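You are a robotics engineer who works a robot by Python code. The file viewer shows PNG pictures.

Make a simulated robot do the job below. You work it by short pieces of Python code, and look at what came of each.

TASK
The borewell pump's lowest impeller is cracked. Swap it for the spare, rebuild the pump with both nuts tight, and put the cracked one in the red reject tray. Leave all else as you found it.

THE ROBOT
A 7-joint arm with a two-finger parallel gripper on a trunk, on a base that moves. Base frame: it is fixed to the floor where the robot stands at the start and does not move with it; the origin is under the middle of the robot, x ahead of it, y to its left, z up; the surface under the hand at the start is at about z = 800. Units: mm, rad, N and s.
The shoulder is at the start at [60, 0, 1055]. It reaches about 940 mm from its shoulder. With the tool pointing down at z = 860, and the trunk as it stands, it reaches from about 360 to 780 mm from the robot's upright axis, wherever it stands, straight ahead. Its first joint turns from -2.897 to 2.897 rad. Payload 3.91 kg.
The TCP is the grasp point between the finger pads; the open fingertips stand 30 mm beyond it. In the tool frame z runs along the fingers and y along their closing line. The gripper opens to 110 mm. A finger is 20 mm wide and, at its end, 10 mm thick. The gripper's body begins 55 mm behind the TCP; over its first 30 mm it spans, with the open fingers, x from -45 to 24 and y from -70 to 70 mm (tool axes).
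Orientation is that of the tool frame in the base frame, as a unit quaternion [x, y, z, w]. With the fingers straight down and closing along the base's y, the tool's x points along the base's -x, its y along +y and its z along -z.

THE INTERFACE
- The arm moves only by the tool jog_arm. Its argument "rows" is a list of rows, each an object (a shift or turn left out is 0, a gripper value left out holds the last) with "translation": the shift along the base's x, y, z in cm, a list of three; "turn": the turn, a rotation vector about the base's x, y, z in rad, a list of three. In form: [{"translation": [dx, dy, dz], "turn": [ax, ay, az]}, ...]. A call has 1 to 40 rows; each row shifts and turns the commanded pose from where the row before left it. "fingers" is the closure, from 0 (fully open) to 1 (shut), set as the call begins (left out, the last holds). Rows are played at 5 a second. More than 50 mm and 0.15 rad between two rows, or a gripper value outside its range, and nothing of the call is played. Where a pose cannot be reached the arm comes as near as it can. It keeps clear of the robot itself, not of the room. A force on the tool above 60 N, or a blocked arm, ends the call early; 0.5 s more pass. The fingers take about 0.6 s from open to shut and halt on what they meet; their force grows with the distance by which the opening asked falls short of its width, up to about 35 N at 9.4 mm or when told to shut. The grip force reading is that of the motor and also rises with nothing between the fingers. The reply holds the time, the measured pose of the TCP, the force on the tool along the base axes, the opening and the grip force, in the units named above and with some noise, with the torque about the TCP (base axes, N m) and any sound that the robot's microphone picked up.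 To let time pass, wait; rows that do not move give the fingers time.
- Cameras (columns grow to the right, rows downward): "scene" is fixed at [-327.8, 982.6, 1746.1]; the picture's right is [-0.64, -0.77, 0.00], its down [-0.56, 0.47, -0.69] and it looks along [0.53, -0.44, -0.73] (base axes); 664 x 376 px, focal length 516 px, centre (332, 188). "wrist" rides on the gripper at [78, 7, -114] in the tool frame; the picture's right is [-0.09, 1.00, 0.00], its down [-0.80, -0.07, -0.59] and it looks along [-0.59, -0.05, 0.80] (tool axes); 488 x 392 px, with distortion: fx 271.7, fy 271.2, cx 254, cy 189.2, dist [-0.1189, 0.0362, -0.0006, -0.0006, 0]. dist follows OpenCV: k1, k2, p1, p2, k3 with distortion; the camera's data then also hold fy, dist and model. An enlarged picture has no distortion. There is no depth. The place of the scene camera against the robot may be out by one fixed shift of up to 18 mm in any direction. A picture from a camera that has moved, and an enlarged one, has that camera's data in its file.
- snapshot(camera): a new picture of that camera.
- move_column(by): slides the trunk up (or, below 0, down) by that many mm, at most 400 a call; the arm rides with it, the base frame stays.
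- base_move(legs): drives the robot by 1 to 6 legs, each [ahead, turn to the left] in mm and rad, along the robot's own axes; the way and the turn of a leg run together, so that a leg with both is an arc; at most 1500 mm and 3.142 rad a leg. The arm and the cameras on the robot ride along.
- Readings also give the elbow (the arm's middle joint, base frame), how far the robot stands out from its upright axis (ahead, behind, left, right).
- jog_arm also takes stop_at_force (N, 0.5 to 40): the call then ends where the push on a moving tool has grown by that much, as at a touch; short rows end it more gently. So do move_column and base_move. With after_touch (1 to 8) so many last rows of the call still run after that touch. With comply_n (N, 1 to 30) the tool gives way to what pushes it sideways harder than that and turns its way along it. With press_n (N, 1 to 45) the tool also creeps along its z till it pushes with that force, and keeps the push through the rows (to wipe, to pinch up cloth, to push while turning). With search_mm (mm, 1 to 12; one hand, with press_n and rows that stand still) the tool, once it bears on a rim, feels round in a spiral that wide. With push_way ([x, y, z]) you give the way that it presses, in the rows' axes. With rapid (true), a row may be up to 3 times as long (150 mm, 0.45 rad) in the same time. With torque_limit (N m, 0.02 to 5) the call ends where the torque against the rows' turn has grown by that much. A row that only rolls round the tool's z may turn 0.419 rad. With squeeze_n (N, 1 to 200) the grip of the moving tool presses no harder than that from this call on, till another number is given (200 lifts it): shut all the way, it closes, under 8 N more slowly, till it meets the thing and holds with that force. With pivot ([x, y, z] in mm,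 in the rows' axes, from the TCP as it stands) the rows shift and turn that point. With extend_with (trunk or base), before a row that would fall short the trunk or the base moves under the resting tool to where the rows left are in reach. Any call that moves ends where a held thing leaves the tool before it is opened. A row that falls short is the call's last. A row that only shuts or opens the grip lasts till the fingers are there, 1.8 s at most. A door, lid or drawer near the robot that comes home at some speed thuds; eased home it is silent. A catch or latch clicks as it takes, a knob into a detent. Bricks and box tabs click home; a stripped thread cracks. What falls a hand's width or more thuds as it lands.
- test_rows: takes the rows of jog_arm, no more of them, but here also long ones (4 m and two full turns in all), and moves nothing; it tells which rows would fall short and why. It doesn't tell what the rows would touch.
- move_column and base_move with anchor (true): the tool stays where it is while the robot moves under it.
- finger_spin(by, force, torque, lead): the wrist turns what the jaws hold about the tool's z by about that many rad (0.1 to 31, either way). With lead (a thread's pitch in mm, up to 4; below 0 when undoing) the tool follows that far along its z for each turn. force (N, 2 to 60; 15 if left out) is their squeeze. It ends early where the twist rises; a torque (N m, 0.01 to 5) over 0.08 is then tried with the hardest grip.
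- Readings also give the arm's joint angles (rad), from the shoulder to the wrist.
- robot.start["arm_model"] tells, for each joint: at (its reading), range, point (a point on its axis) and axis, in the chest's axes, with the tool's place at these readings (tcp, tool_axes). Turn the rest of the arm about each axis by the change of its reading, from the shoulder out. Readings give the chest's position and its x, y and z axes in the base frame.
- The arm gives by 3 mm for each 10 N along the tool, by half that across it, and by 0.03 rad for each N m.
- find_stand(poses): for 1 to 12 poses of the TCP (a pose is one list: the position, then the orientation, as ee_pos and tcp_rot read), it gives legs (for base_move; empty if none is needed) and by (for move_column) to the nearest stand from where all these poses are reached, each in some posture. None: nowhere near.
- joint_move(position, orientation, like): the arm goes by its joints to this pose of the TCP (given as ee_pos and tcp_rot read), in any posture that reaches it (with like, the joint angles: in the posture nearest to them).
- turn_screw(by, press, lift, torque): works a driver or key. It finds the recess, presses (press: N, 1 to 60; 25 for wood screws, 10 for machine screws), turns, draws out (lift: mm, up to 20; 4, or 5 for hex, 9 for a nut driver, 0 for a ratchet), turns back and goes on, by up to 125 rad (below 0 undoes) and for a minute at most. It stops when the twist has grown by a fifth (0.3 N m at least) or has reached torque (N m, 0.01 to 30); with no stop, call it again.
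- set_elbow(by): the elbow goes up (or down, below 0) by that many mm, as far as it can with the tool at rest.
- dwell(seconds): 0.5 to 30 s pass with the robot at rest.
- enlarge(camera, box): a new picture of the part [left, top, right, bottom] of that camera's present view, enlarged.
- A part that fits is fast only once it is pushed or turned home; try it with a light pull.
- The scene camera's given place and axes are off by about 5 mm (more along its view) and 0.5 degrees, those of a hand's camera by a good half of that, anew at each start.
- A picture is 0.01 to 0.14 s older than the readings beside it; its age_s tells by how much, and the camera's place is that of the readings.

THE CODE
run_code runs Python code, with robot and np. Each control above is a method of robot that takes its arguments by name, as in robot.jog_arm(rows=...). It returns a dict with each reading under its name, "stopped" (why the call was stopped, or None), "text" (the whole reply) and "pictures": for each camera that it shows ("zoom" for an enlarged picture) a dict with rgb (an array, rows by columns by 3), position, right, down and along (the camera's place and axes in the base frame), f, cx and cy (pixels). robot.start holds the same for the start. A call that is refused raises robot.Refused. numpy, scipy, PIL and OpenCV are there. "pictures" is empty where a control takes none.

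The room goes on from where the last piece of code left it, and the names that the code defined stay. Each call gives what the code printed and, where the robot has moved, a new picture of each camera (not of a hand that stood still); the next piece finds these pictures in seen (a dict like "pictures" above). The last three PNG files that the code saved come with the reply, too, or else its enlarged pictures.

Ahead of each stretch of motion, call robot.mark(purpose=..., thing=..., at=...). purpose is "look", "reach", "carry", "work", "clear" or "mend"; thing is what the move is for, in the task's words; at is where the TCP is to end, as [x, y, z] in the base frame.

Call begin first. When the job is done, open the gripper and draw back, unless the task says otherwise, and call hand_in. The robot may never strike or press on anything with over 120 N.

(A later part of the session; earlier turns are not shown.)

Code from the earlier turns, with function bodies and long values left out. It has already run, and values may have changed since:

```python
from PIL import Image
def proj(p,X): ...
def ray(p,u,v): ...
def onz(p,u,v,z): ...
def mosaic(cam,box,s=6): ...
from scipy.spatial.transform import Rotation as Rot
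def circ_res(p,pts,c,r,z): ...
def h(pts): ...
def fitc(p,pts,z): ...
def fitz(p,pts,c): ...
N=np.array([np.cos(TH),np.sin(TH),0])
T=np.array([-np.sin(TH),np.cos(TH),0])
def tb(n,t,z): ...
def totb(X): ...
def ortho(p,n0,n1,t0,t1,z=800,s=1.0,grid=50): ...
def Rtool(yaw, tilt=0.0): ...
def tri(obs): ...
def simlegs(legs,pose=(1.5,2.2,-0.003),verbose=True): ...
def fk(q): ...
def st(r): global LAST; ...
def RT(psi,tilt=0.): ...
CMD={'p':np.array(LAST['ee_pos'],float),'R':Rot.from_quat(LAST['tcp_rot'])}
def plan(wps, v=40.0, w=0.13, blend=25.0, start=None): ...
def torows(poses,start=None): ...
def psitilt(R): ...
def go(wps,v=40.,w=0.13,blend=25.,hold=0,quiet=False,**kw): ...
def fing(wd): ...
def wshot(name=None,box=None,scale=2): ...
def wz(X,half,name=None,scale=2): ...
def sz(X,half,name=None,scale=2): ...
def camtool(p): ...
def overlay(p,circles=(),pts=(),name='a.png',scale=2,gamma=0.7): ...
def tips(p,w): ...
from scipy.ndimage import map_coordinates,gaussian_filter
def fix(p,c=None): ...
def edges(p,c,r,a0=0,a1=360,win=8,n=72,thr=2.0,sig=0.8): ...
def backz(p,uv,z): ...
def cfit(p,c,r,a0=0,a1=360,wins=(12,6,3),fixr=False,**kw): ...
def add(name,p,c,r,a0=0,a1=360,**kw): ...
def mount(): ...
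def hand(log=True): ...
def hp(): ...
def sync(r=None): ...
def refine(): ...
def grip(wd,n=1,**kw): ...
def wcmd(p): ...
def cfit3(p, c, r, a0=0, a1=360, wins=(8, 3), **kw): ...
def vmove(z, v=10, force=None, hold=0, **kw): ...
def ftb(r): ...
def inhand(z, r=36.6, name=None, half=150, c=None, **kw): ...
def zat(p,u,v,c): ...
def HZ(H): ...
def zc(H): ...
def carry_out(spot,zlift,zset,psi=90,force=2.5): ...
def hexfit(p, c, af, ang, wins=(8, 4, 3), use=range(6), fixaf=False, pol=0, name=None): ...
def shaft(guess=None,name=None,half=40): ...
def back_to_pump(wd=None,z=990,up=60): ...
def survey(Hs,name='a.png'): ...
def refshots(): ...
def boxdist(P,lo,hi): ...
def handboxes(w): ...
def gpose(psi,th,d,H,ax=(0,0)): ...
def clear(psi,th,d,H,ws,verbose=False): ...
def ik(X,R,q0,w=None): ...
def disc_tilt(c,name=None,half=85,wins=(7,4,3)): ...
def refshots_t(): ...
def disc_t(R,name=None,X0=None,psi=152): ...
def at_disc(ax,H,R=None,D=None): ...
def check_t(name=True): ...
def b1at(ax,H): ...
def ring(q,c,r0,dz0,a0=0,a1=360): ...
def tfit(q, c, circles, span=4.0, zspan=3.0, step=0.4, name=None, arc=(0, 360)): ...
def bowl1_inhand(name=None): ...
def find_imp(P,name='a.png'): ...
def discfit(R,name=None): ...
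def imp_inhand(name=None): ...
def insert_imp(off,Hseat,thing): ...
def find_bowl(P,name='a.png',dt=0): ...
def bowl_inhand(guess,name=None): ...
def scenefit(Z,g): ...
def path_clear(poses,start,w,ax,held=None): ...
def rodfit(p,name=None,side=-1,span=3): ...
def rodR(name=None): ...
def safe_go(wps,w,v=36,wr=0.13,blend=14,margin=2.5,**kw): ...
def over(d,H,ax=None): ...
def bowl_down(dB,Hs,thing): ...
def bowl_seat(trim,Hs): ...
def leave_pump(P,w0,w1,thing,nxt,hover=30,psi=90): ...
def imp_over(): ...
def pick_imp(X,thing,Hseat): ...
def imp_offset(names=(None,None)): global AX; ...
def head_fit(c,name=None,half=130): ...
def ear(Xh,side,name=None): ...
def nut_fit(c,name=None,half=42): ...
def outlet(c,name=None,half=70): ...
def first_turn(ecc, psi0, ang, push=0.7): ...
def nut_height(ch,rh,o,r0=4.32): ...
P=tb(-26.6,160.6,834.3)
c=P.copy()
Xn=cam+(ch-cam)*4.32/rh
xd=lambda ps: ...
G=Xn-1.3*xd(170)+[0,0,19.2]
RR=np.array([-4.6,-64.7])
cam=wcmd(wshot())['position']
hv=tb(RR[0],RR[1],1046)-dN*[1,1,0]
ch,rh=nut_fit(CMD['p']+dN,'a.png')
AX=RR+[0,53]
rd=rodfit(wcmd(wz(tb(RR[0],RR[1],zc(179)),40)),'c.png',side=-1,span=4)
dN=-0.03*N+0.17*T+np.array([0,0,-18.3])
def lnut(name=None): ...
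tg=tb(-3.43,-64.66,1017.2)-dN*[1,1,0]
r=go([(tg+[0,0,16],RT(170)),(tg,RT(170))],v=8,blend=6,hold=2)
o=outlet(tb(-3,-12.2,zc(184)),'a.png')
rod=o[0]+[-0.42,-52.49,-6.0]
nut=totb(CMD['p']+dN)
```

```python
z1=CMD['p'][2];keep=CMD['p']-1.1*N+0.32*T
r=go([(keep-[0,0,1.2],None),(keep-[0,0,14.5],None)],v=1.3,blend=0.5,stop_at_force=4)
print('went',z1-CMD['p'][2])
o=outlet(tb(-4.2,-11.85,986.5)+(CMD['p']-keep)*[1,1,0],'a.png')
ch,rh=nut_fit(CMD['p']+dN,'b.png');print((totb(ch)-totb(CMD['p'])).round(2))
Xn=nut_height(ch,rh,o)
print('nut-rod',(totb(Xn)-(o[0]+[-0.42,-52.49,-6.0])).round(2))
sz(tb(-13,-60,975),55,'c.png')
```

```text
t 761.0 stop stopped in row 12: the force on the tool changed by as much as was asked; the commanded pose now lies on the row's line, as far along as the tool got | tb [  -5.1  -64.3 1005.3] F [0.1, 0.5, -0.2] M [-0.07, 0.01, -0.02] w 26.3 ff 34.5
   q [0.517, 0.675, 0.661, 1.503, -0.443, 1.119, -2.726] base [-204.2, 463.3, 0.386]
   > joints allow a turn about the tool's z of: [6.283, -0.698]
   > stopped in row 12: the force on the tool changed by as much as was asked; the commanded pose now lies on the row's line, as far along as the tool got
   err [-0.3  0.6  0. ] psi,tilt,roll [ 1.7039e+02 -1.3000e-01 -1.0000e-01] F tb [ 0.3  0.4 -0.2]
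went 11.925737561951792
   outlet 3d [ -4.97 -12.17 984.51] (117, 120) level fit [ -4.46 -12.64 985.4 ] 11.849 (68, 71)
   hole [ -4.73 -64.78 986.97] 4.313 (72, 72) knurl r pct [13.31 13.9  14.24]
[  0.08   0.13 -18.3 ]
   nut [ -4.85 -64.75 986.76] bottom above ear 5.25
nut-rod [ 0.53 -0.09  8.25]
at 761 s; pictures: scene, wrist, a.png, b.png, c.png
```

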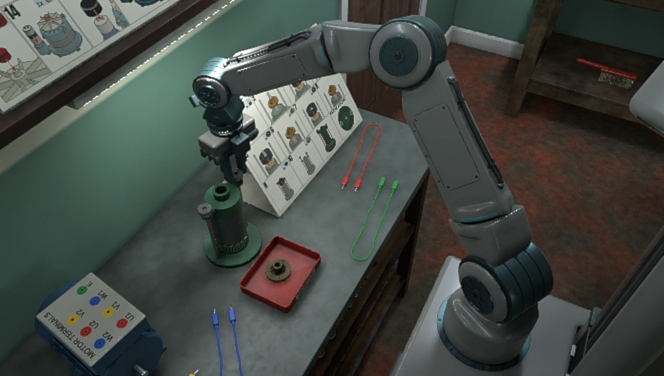

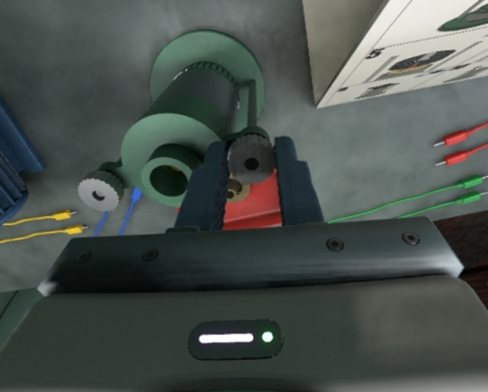

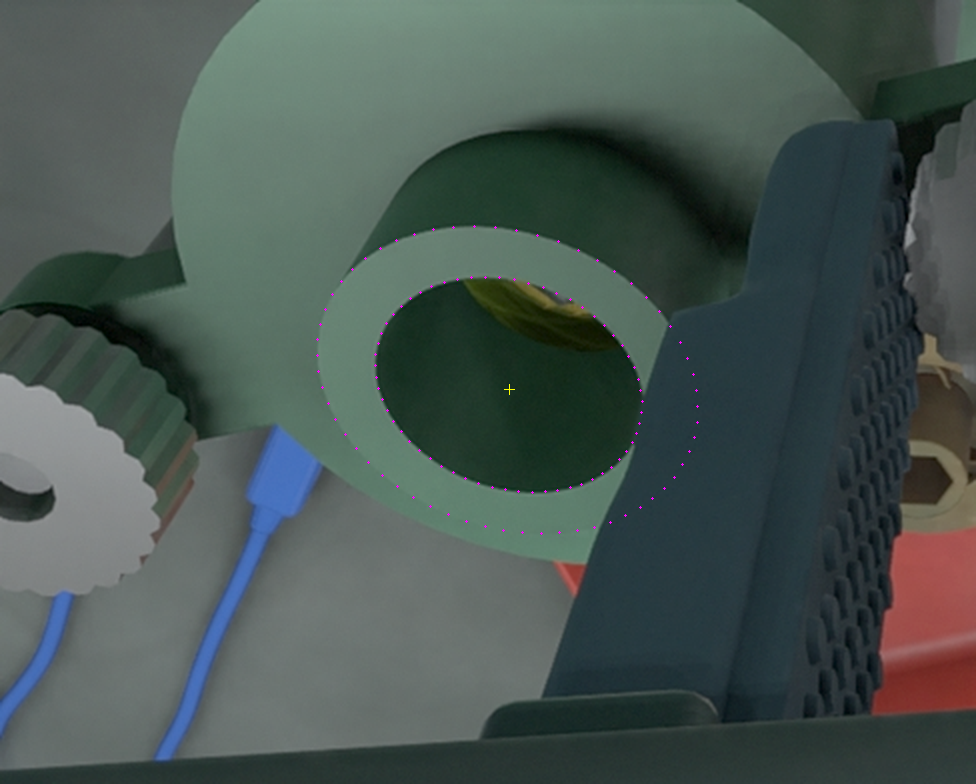

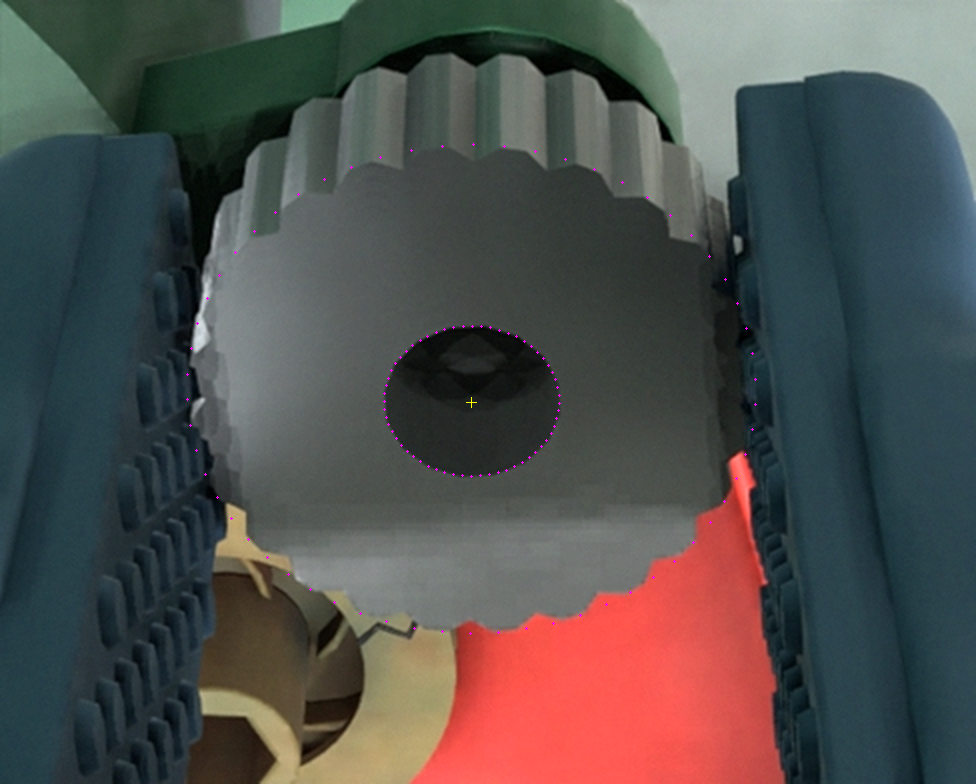

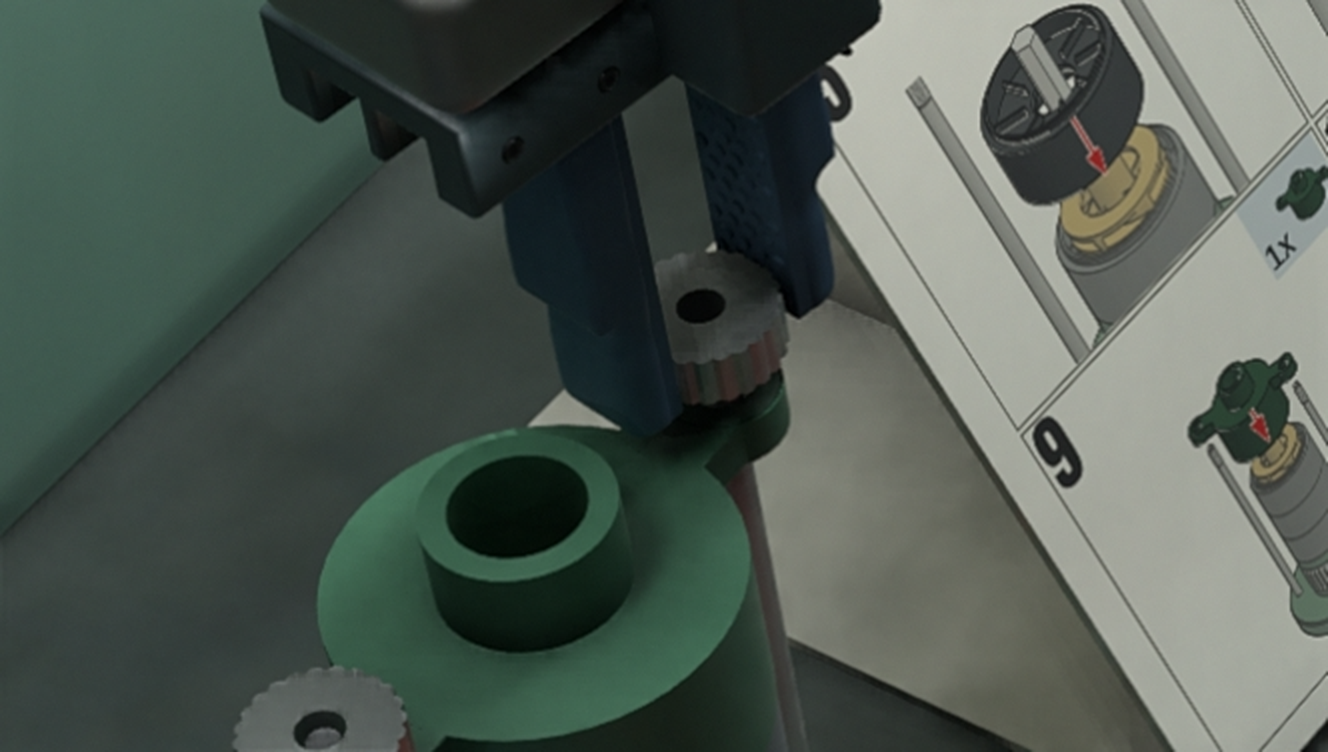

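```python
robot.mark(purpose='work',thing='right nut, screwed down tight',at=(CMD['p']-[0,0,4.7]).tolist())
piv=CMD['p']-1.1*xd(170)
r=first_turn(-1.1,170,180,push=0.5)
ch,rh=nut_fit(CMD['p']+[0,0,-18.3],'b.png');print((totb(ch)-totb(CMD['p'])).round(2))
o=outlet(tb(-7.5,-12.5,985),'a.png')
Xn=nut_height(ch,rh,o)
print('pivot',totb(piv),'by camera',totb(Xn-1.3*CMD['R'].apply([1,0,0])),'TCP',totb(CMD['p']))
sz(tb(-13,-60,975),55,'c.png')
```

```text
t 766.4 stop None | tb [  -7.2  -63.9 1004.6] F [-0.4, -0.3, -0.1] M [0.01, -0.02, 0.02] w 26.3 ff 34.7
   q [0.052, 0.581, -0.049, 1.515, 0.031, 1.047, 0.084] base [-204.2, 463.3, 0.386]
   > mean force: [-0.06, -0.35, 0.5]
   > joints allow a turn about the tool's z of: [3.665, -3.84]
   err [-0.3  0.6  0.5] psi,tilt,roll [-10.18   0.     0.  ] F tb [-0.5 -0.1 -0.1]
   hole [ -7.14 -64.7  985.85] 4.307 (72, 72) knurl r pct [13.28 13.75 13.99]
[ -0.16  -0.17 -18.3 ]
   outlet 3d [ -7.13 -12.49 984.6 ] (138, 139) level fit [ -7.6  -12.67 985.4 ] 11.874 (72, 72)
   nut [ -6.92 -64.76 985.46] bottom above ear 3.86
pivot [  -5.89551167  -64.72114956 1005.27426244] by camera [ -5.63487016 -64.98172194 985.45604683] TCP [  -6.9788002   -64.53013656 1004.14926244]
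at 766 s; pictures: scene, wrist, b.png, a.png, c.png
```

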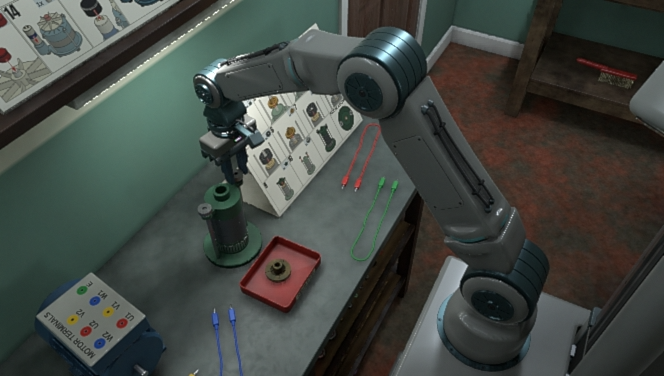

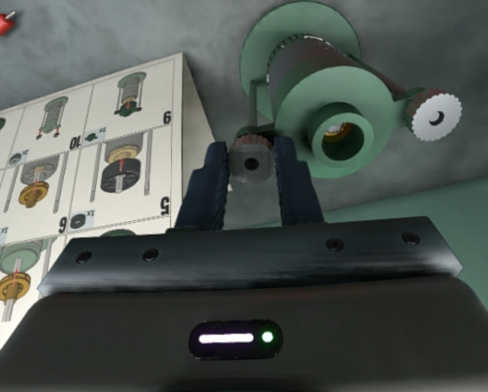

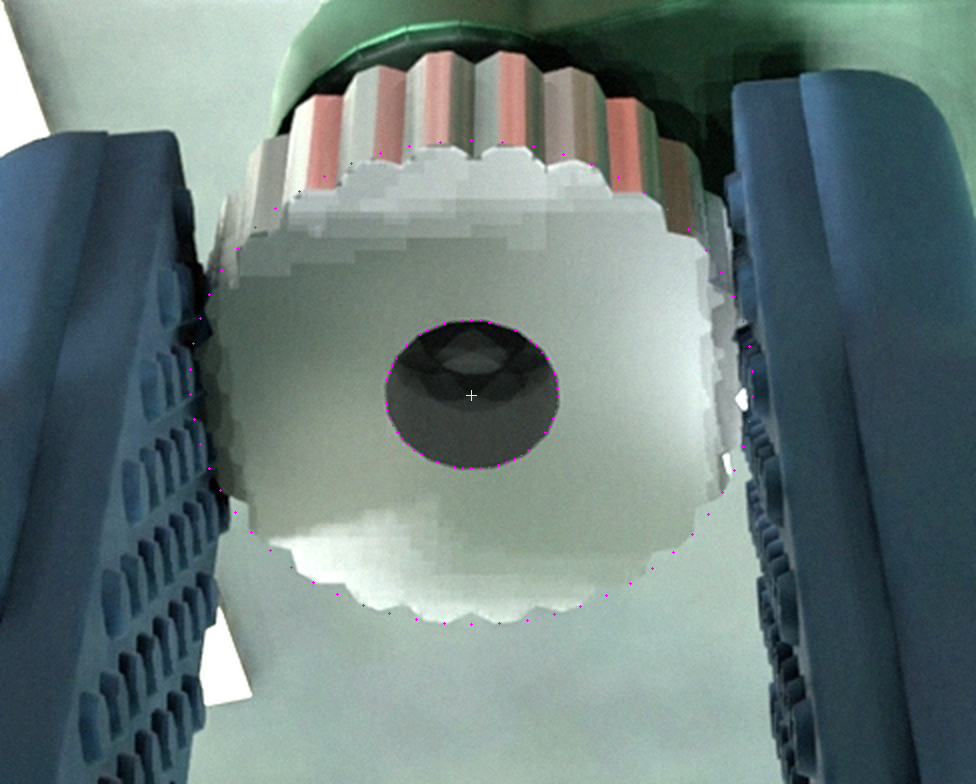

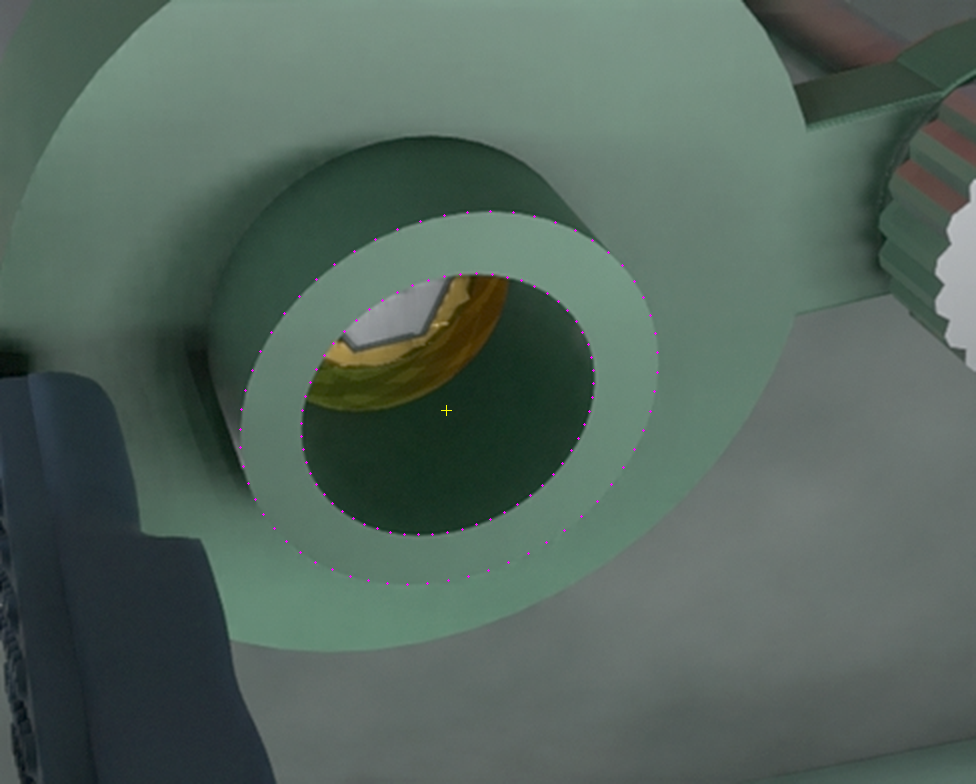

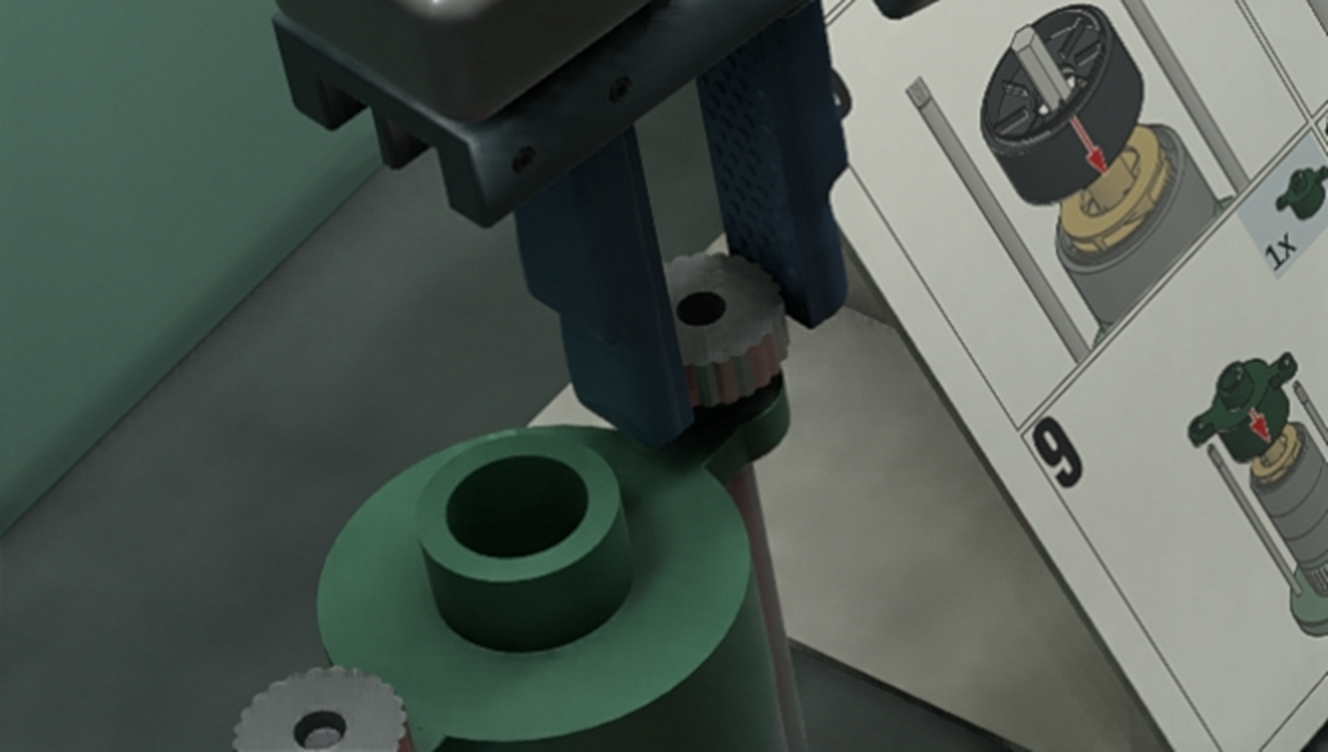

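```python
grip(35)
r=go([(tb(-5.8,-64.8,CMD['p'][2]+1.5),RT(-10))],v=2)
r=st(robot.finger_spin(by=31,force=15,torque=0.7,lead=1.25));sync(r)
print(psitilt(CMD['R']))
wshot('b.png')
sz(tb(-13,-25,965),55,'c.png')
```

```text
t 767.4 stop None | tb [  -7.1  -64.  1004.5] F [0.3, 0.2, 0.4] M [0.02, 0.02, 0.02] w 34.7 ff 0.1
   q [0.052, 0.581, -0.049, 1.515, 0.031, 1.047, 0.084] base [-204.2, 463.3, 0.386]
   > mean force: [0.04, 0.14, 0.26]
   > joints allow a turn about the tool's z of: [3.665, -3.84]
t 768.1 stop None | tb [  -7.5  -64.5 1006.4] F [-0.7, 0.0, 0.2] M [0.01, 0.02, 0.02] w 34.7 ff 0.0
   q [0.054, 0.581, -0.049, 1.511, 0.031, 1.051, 0.082] base [-204.2, 463.3, 0.386]
   > joints allow a turn about the tool's z of: [3.665, -3.84]
   err [-1.7  0.3  0.8] psi,tilt,roll [-10.18   0.     0.  ] F tb [-0.7  0.3  0.2]
t 844.3 stop None | tb [  -7.   -64.7 1001.4] F [-0.1, 0.6, -0.6] M [-0.03, 0.03, -0.05] w 42.1 ff 0.0
   q [-0.45, 0.744, -0.845, 1.513, 0.585, 1.157, 3.018] base [-204.2, 463.3, 0.386]
   > mean force: [-0.09, -0.24, -0.14]
   > fingers rolled: 22.166
   > strokes: 9
[ 1.5902e+02 -2.7000e-01  3.0000e-02]
at 844 s; pictures: scene, wrist, b.png, c.png
```

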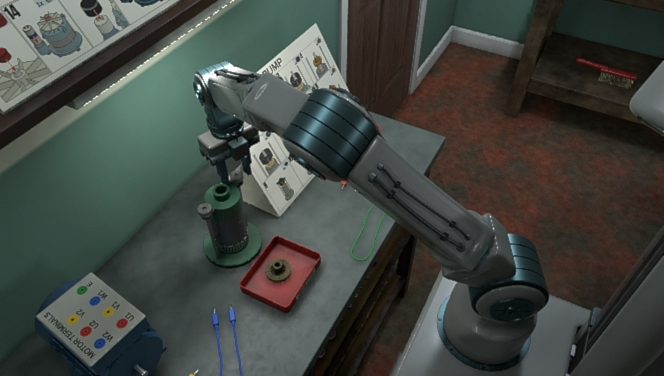

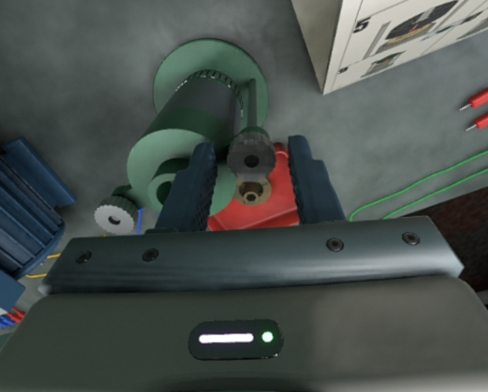

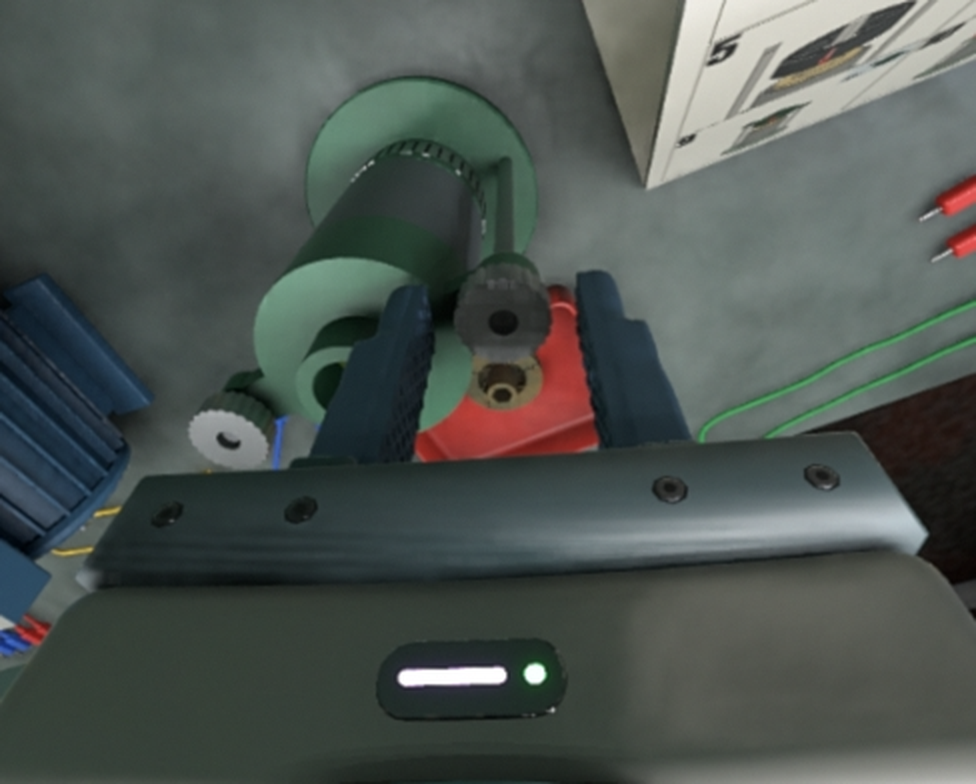

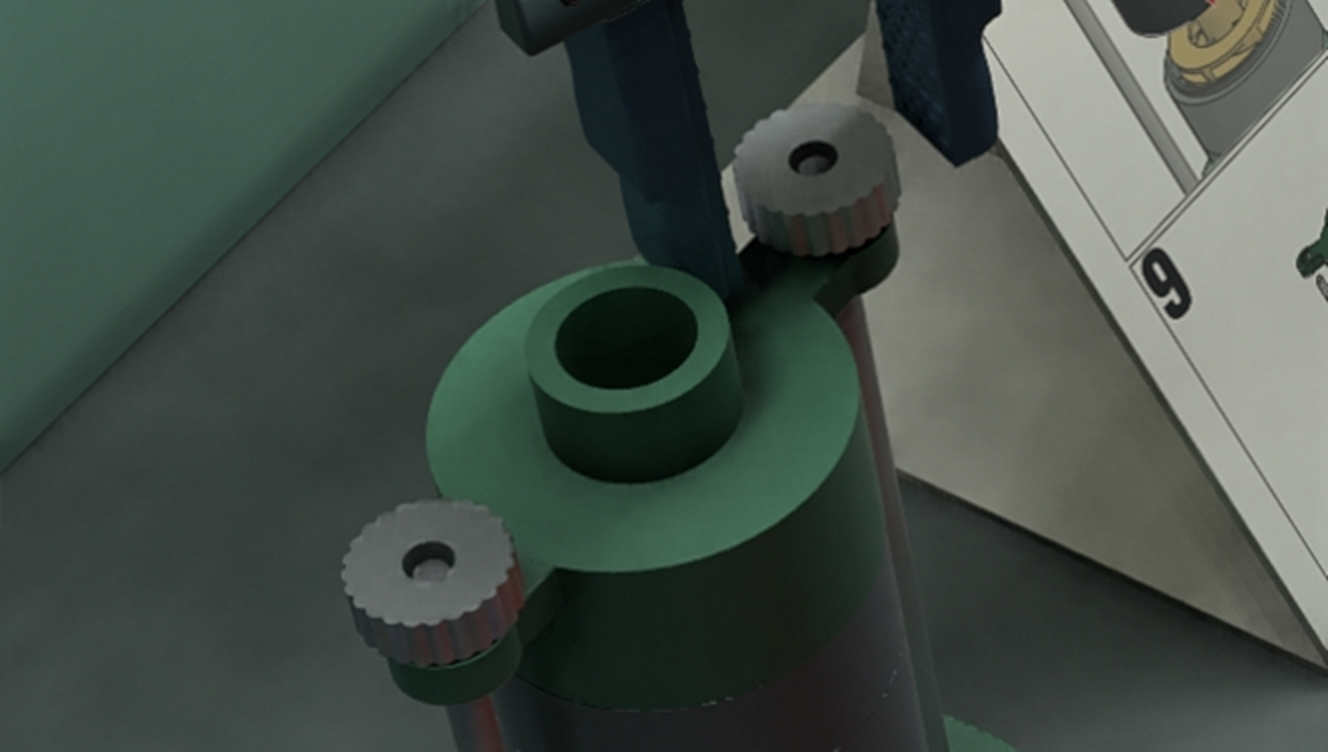

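```python
ch,rh=nut_fit(CMD['p']+[0,0,-19.3],'b.png');print((totb(ch)-totb(CMD['p'])).round(2))
cam=wcmd(wshot())['position'];Xn=cam+(ch-cam)*4.32/rh;print(totb(Xn),'axis',totb(Xn-1.3*CMD['R'].apply([1,0,0])),'TCP',totb(CMD['p']))
def both(name):
    p=sz(tb(-13,-22,962),48,None);a=p['rgb'].astype(float);a=np.clip(255*(a/170)**0.7,0,255).astype(np.uint8);Image.fromarray(a).resize((1328,752),Image.LANCZOS).save(name);return p
B0=both('c.png')
q=fix(wcmd(wz(Xn,42)));cc,rr,uv,gg=cfit(q,Xn-[0,0,3],2.95,200,340,wins=(10,5,3));print(totb(cc),rr,gg)
```

```text
hole [ -5.12 -65.37 981.72] 4.338 (72, 72) knurl r pct [13.37 13.9  14.09]
[  1.26  -0.4  -19.3 ]
[ -4.82471771 -65.51600267 982.27122983] axis [ -6.03855759 -65.05064859 982.27742018] TCP [  -6.38313014  -64.97036009 1001.0154071 ]
[ -5.13051608 -66.34446679 979.27122983] 2.358863800943489 (61, 61)
at 844 s; pictures: b.png, c.png
```

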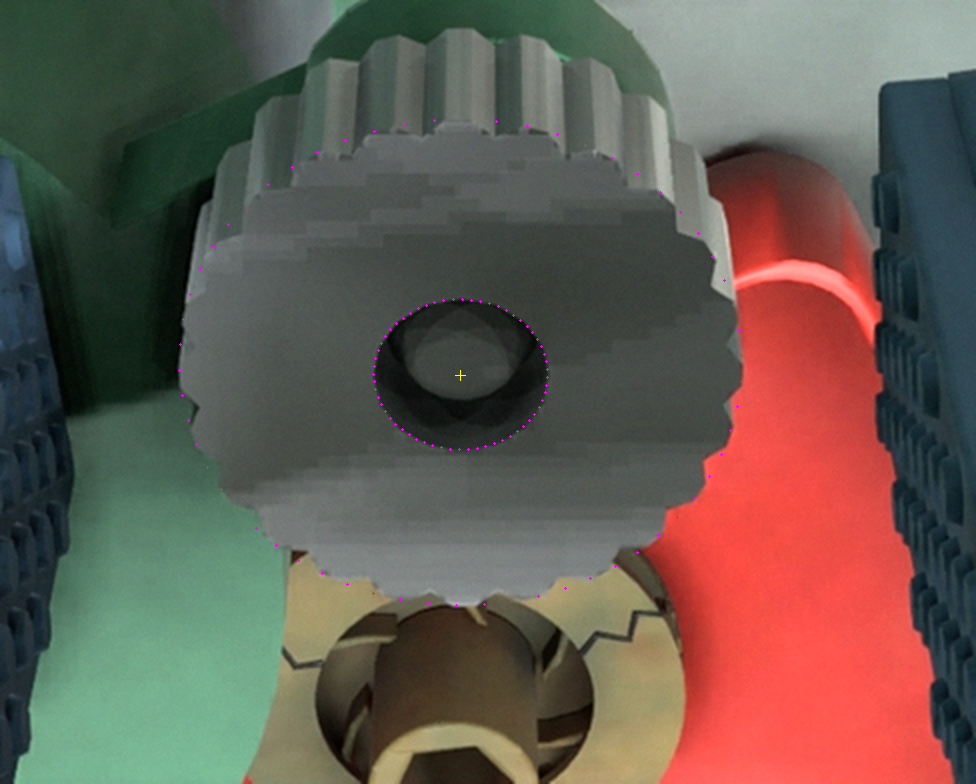

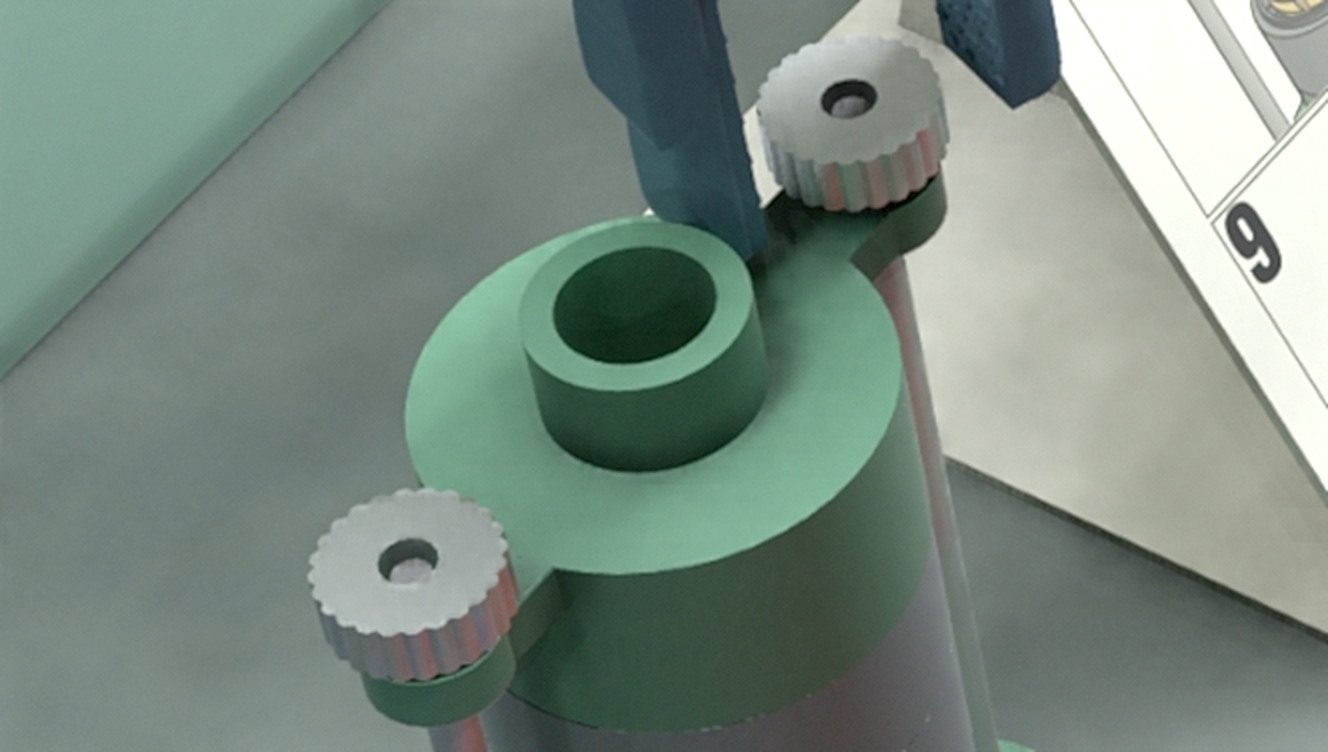

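```python
def roll_back(rad,width=36):
    n=int(np.ceil(abs(rad)/0.38));z=CMD['R'].apply([0,0,-1])
    r=st(robot.jog_arm(rows=[{'turn':(z*rad/n).tolist()} for k in range(n)],fingers=fing(width)))
    assert not r['stopped'];CMD['R']=Rot.from_rotvec(z*rad)*CMD['R'];print('   psi',psitilt(CMD['R']));return r
def tighten(rad,limit,step=0.1):
    n=int(round(rad/step));R0=CMD['R'];p0=CMD['p'].copy()
    rows=[{'turn':[0,0,-step],'translation':[0,0,-0.1*1.25*step/(2*np.pi)]} for k in range(n)]
    r=st(robot.jog_arm(rows=rows,torque_limit=limit));sync(r)
    a=-(CMD['R']*R0.inv()).as_rotvec()[2]%(2*np.pi);print('   turned',round(a,2),'psi',psitilt(CMD['R']),'F',ftb(r));return r
r=go([(tb(-6.1,-65.05,1002.0),RT(159))],v=2,fingers=fing(36))
r=roll_back(3.9)
r=grip(0,4)
r=tighten(3.8,0.6)
B1=both('c.png');wshot('b.png')
```

```text
t 845.3 stop None | tb [  -7.   -66.5 1001.5] F [0.3, 0.5, 0.3] M [-0.03, -0.01, 0.01] w 36.2 ff 0.1
   q [-0.485, 0.768, -0.911, 1.513, 0.63, 1.175, 2.988] base [-204.2, 463.3, 0.386]
   > joints allow a turn about the tool's z of: [0.175, -6.283]
   err [-0.9 -1.4 -0.5] psi,tilt,roll [ 1.5891e+02  1.1000e-01 -3.4000e-01] F tb [0.5 0.4 0.3]
t 847.9 stop None | tb [  -7.1  -65.4 1001.6] F [-0.5, -1.0, 0.3] M [0.0, 0.03, -0.03] w 36.2 ff 0.1
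   q [0.063, 0.588, -0.033, 1.511, 0.023, 1.045, -0.483] base [-204.2, 463.3, 0.386]
   > joints allow a turn about the tool's z of: [4.189, -3.142]
   psi [22.45 -0.    0.  ]
t 849.1 stop None | tb [  -6.9  -65.6 1001.5] F [-0.3, 0.0, -0.1] M [-0.06, -0.04, 0.0] w 26.3 ff 35.0
   q [0.061, 0.588, -0.035, 1.511, 0.023, 1.045, -0.482] base [-204.2, 463.3, 0.386]
   > mean force: [0.03, -0.37, 0.02]
   > joints allow a turn about the tool's z of: [4.189, -3.142]
t 860.6 stop None | tb [  -5.9  -65.4 1002.5] F [-0.7, -0.8, 0.5] M [-0.01, 0.01, 0.26] w 26.3 ff 35.1
   q [-0.476, 0.761, -0.895, 1.511, 0.623, 1.171, 2.885] base [-204.2, 463.3, 0.386]
   > joints allow a turn about the tool's z of: [0.349, -6.283]
   turned 3.79 psi [ 1.6506e+02  1.5000e-01 -9.0000e-02] F [-0.9 -0.5  0.5]
at 861 s; pictures: scene, wrist, c.png, b.png
```

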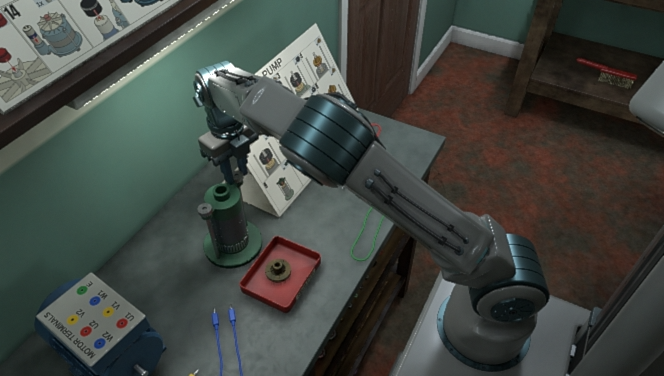

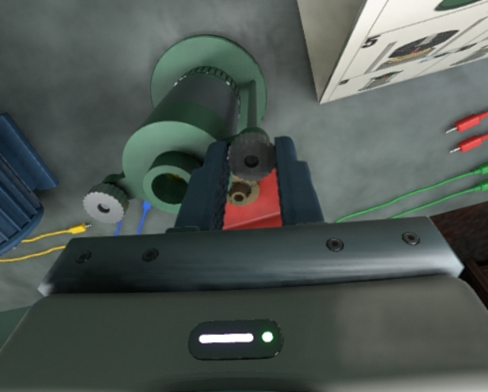

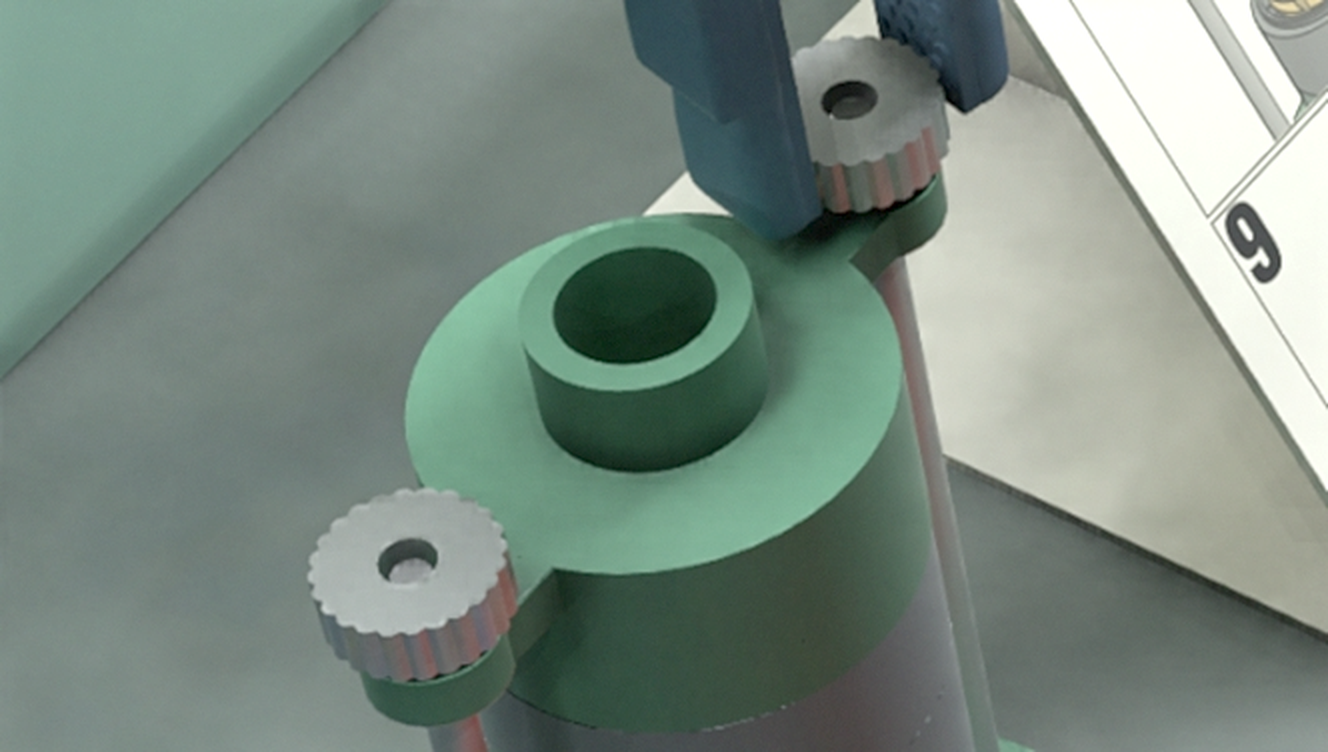

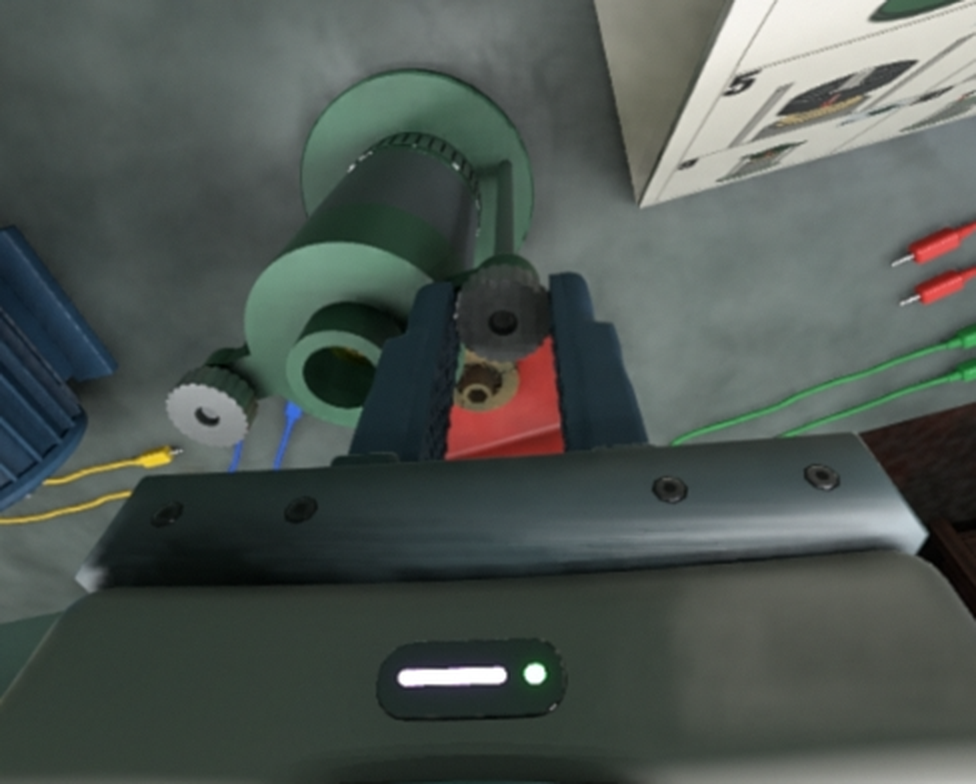

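```python
import cv2
def shift(pa,pb,box):
    f=lambda p:cv2.Sobel(gaussian_filter(p['rgb'].astype(np.float32).mean(2),1),cv2.CV_32F,0,1)**2+cv2.Sobel(gaussian_filter(p['rgb'].astype(np.float32).mean(2),1),cv2.CV_32F,1,0)**2
    A,B=np.sqrt(f(pa)),np.sqrt(f(pb));l,t,r_,b=[int(x/2) for x in box]
    m=cv2.matchTemplate(B[t-5:b+5,l-5:r_+5],A[t:b,l:r_],cv2.TM_CCOEFF_NORMED);i,j=np.unravel_index(m.argmax(),m.shape)
    sub=lambda a,b,c:0.5*(a-c)/(a-2*b+c)
    return np.round([j-5+sub(*m[i,j-1:j+2]),i-5+sub(*m[i-1:i+2,j])],2),round(float(m.max()),2)
zz=proj(B0,tb(-13,-70,979))-proj(B0,tb(-13,-70,980));print('px per mm down',zz,'N',proj(B0,tb(-12,-70,980))-proj(B0,tb(-13,-70,980)),'T',proj(B0,tb(-13,-69,980))-proj(B0,tb(-13,-70,980)))
for nme,box in dict(rnut=(825,66,890,92),rear=(905,205,955,262),outlet=(540,300,740,400),lear=(370,690,520,735),lnut=(370,525,450,600),rim=(600,520,850,590)).items(): print(nme,shift(B0,B1,box))
ch,rh=nut_fit(CMD['p']+[0,0,-19.8],'b.png');print((totb(ch)-totb(CMD['p'])).round(2))
p=wz(ch,41,None);a=p['rgb'].astype(float)[100:300,130:360];a=np.clip((a-a.min())*255/(np.percentile(a,99.5)-a.min()),0,255).astype(np.uint8);Image.fromarray(a).resize((920,800),Image.BICUBIC).save('a.png')
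p=wz(tb(-5,41,975),45,None);a=p['rgb'].astype(float);a=np.clip(255*(a/200)**0.6,0,255).astype(np.uint8);Image.fromarray(a).resize((976,784),Image.BICUBIC).save('c.png')
```

```text
px per mm down [0.44633869 2.33161598] N [-2.70037538 -1.12285774] T [-1.9559115   2.06023391]
rnut (array([-0.07,  0.56]), 0.96)
rear (array([-0.31,  0.55]), 0.98)
outlet (array([0.07, 0.03]), 1.0)
lear (array([-0.03, -0.05]), 1.0)
lnut (array([-0.13, -0.07]), 0.99)
rim (array([0.13, 0.03]), 1.0)
   hole [ -4.74 -65.04 982.35] 4.31 (72, 72) knurl r pct [13.3  13.79 14.22]
[  1.04  -0.1  -19.8 ]
at 861 s; pictures: b.png, a.png, c.png
```

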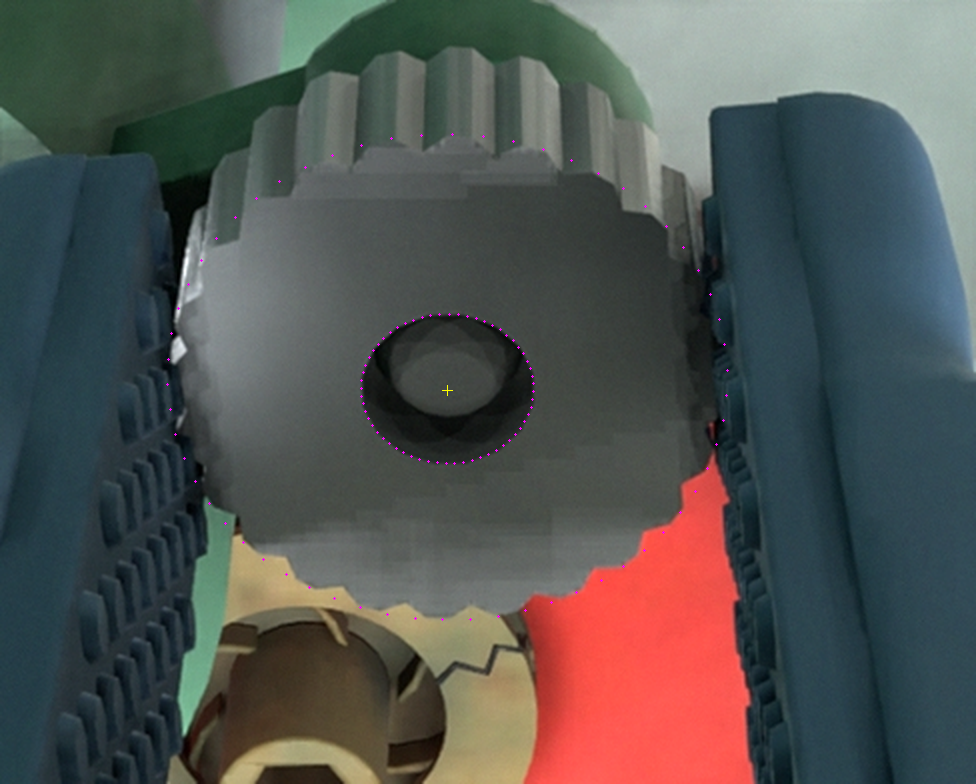

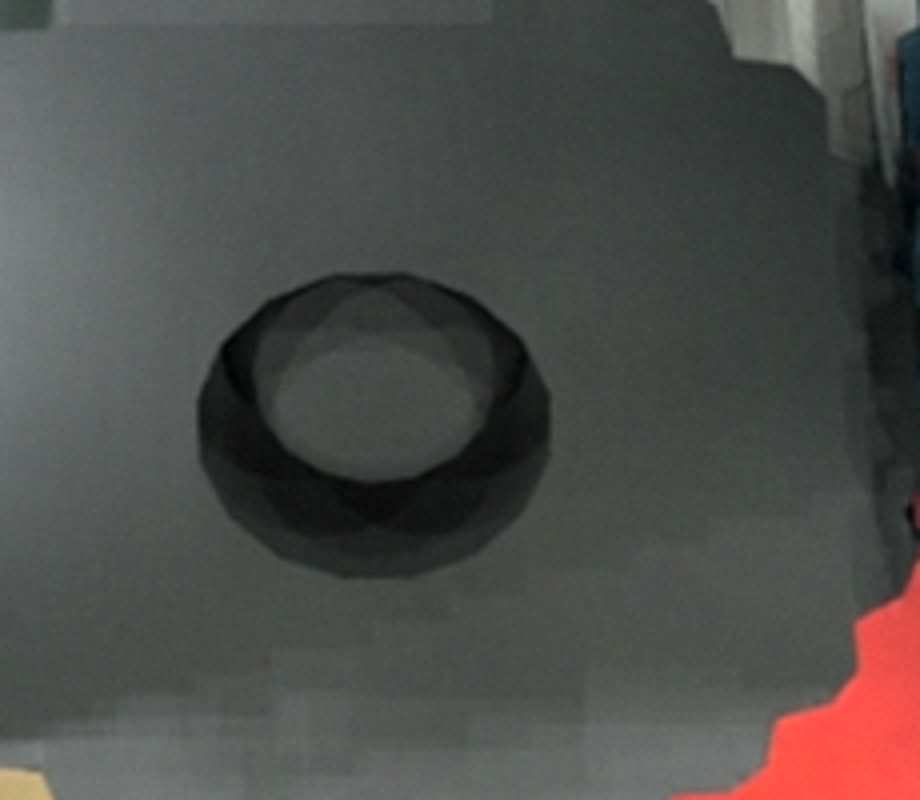

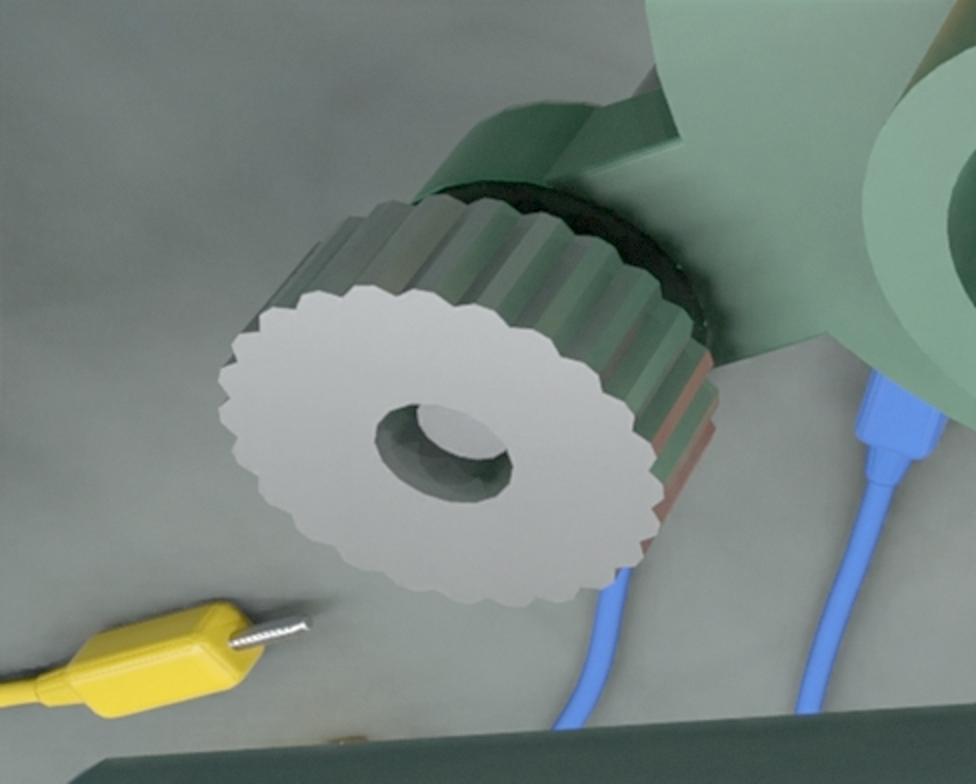

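```python
ps0=psitilt(CMD['R'])[0]-360;print(ps0)
p0=CMD['p'].copy();L=tb(-6.2,41.2,1002)
robot.mark(purpose='clear',thing='right nut',at=(p0+[0,0,26]).tolist())
grip(37)
robot.mark(purpose='reach',thing='left nut',at=L.tolist())
AX=np.array([-6.1,-11.8])
up=lambda p,z:np.r_[p[:2],z]
wps=[(up(p0,1030),RT(ps0+50)),(up((p0+L)/2,1032),RT(ps0+135)),(up(L,1030),RT(ps0+220)),(up(L,1016),RT(60))]
r=safe_go(wps,37,v=20,wr=0.143,blend=8,hold=2)
ch,rh=nut_fit(up(L,982.6),'b.png')
cam=wcmd(wshot())['position'];Xn=cam+(ch-cam)*4.32/rh;axL=Xn-1.3*CMD['R'].apply([1,0,0]);print(totb(Xn),'axis',totb(axL),'TCP',totb(CMD['p']))
B2=both('c.png')
```

```text
-194.94
t 861.1 stop None | tb [  -5.8  -65.2 1002.5] F [0.3, 0.1, 0.6] M [-0.02, -0.01, -0.01] w 36.5 ff 0.2
   q [-0.478, 0.761, -0.897, 1.511, 0.623, 1.173, 2.892] base [-204.2, 463.3, 0.386]
   > mean force: [0.19, -0.07, -0.27]
   > joints allow a turn about the tool's z of: [0.349, -6.283]
   clearance (np.float64(14.1), 'tip-1', 'rodR', array([  -6.,  -65., 1007.]))
t 868.4 stop None | tb [  -8.4   40.7 1016.1] F [1.5, 1.2, 0.5] M [-0.02, 0.02, 0.0] w 36.5 ff 0.0
   q [-0.051, 0.576, 0.077, 1.494, -0.049, 1.075, -0.888] base [-204.2, 463.3, 0.386]
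   > mean force: [-0.04, 0.15, 0.47]
   > joints allow a turn about the tool's z of: [4.538, -2.793]
   err [-2.2 -0.5  0.1] psi,tilt,roll [5.96e+01 1.60e-01 1.00e-02] F tb [1.8 0.6 0.5]
   hole [ -5.17  40.32 982.6 ] 4.304 (63, 63) knurl r pct [13.32 13.76 14.01]
[ -4.99916538  40.56462116 982.04798084] axis [ -4.34916538  41.69045419 982.04798084] TCP [  -6.2   41.2 1016. ]
at 868 s; pictures: scene, wrist, b.png, c.png
```

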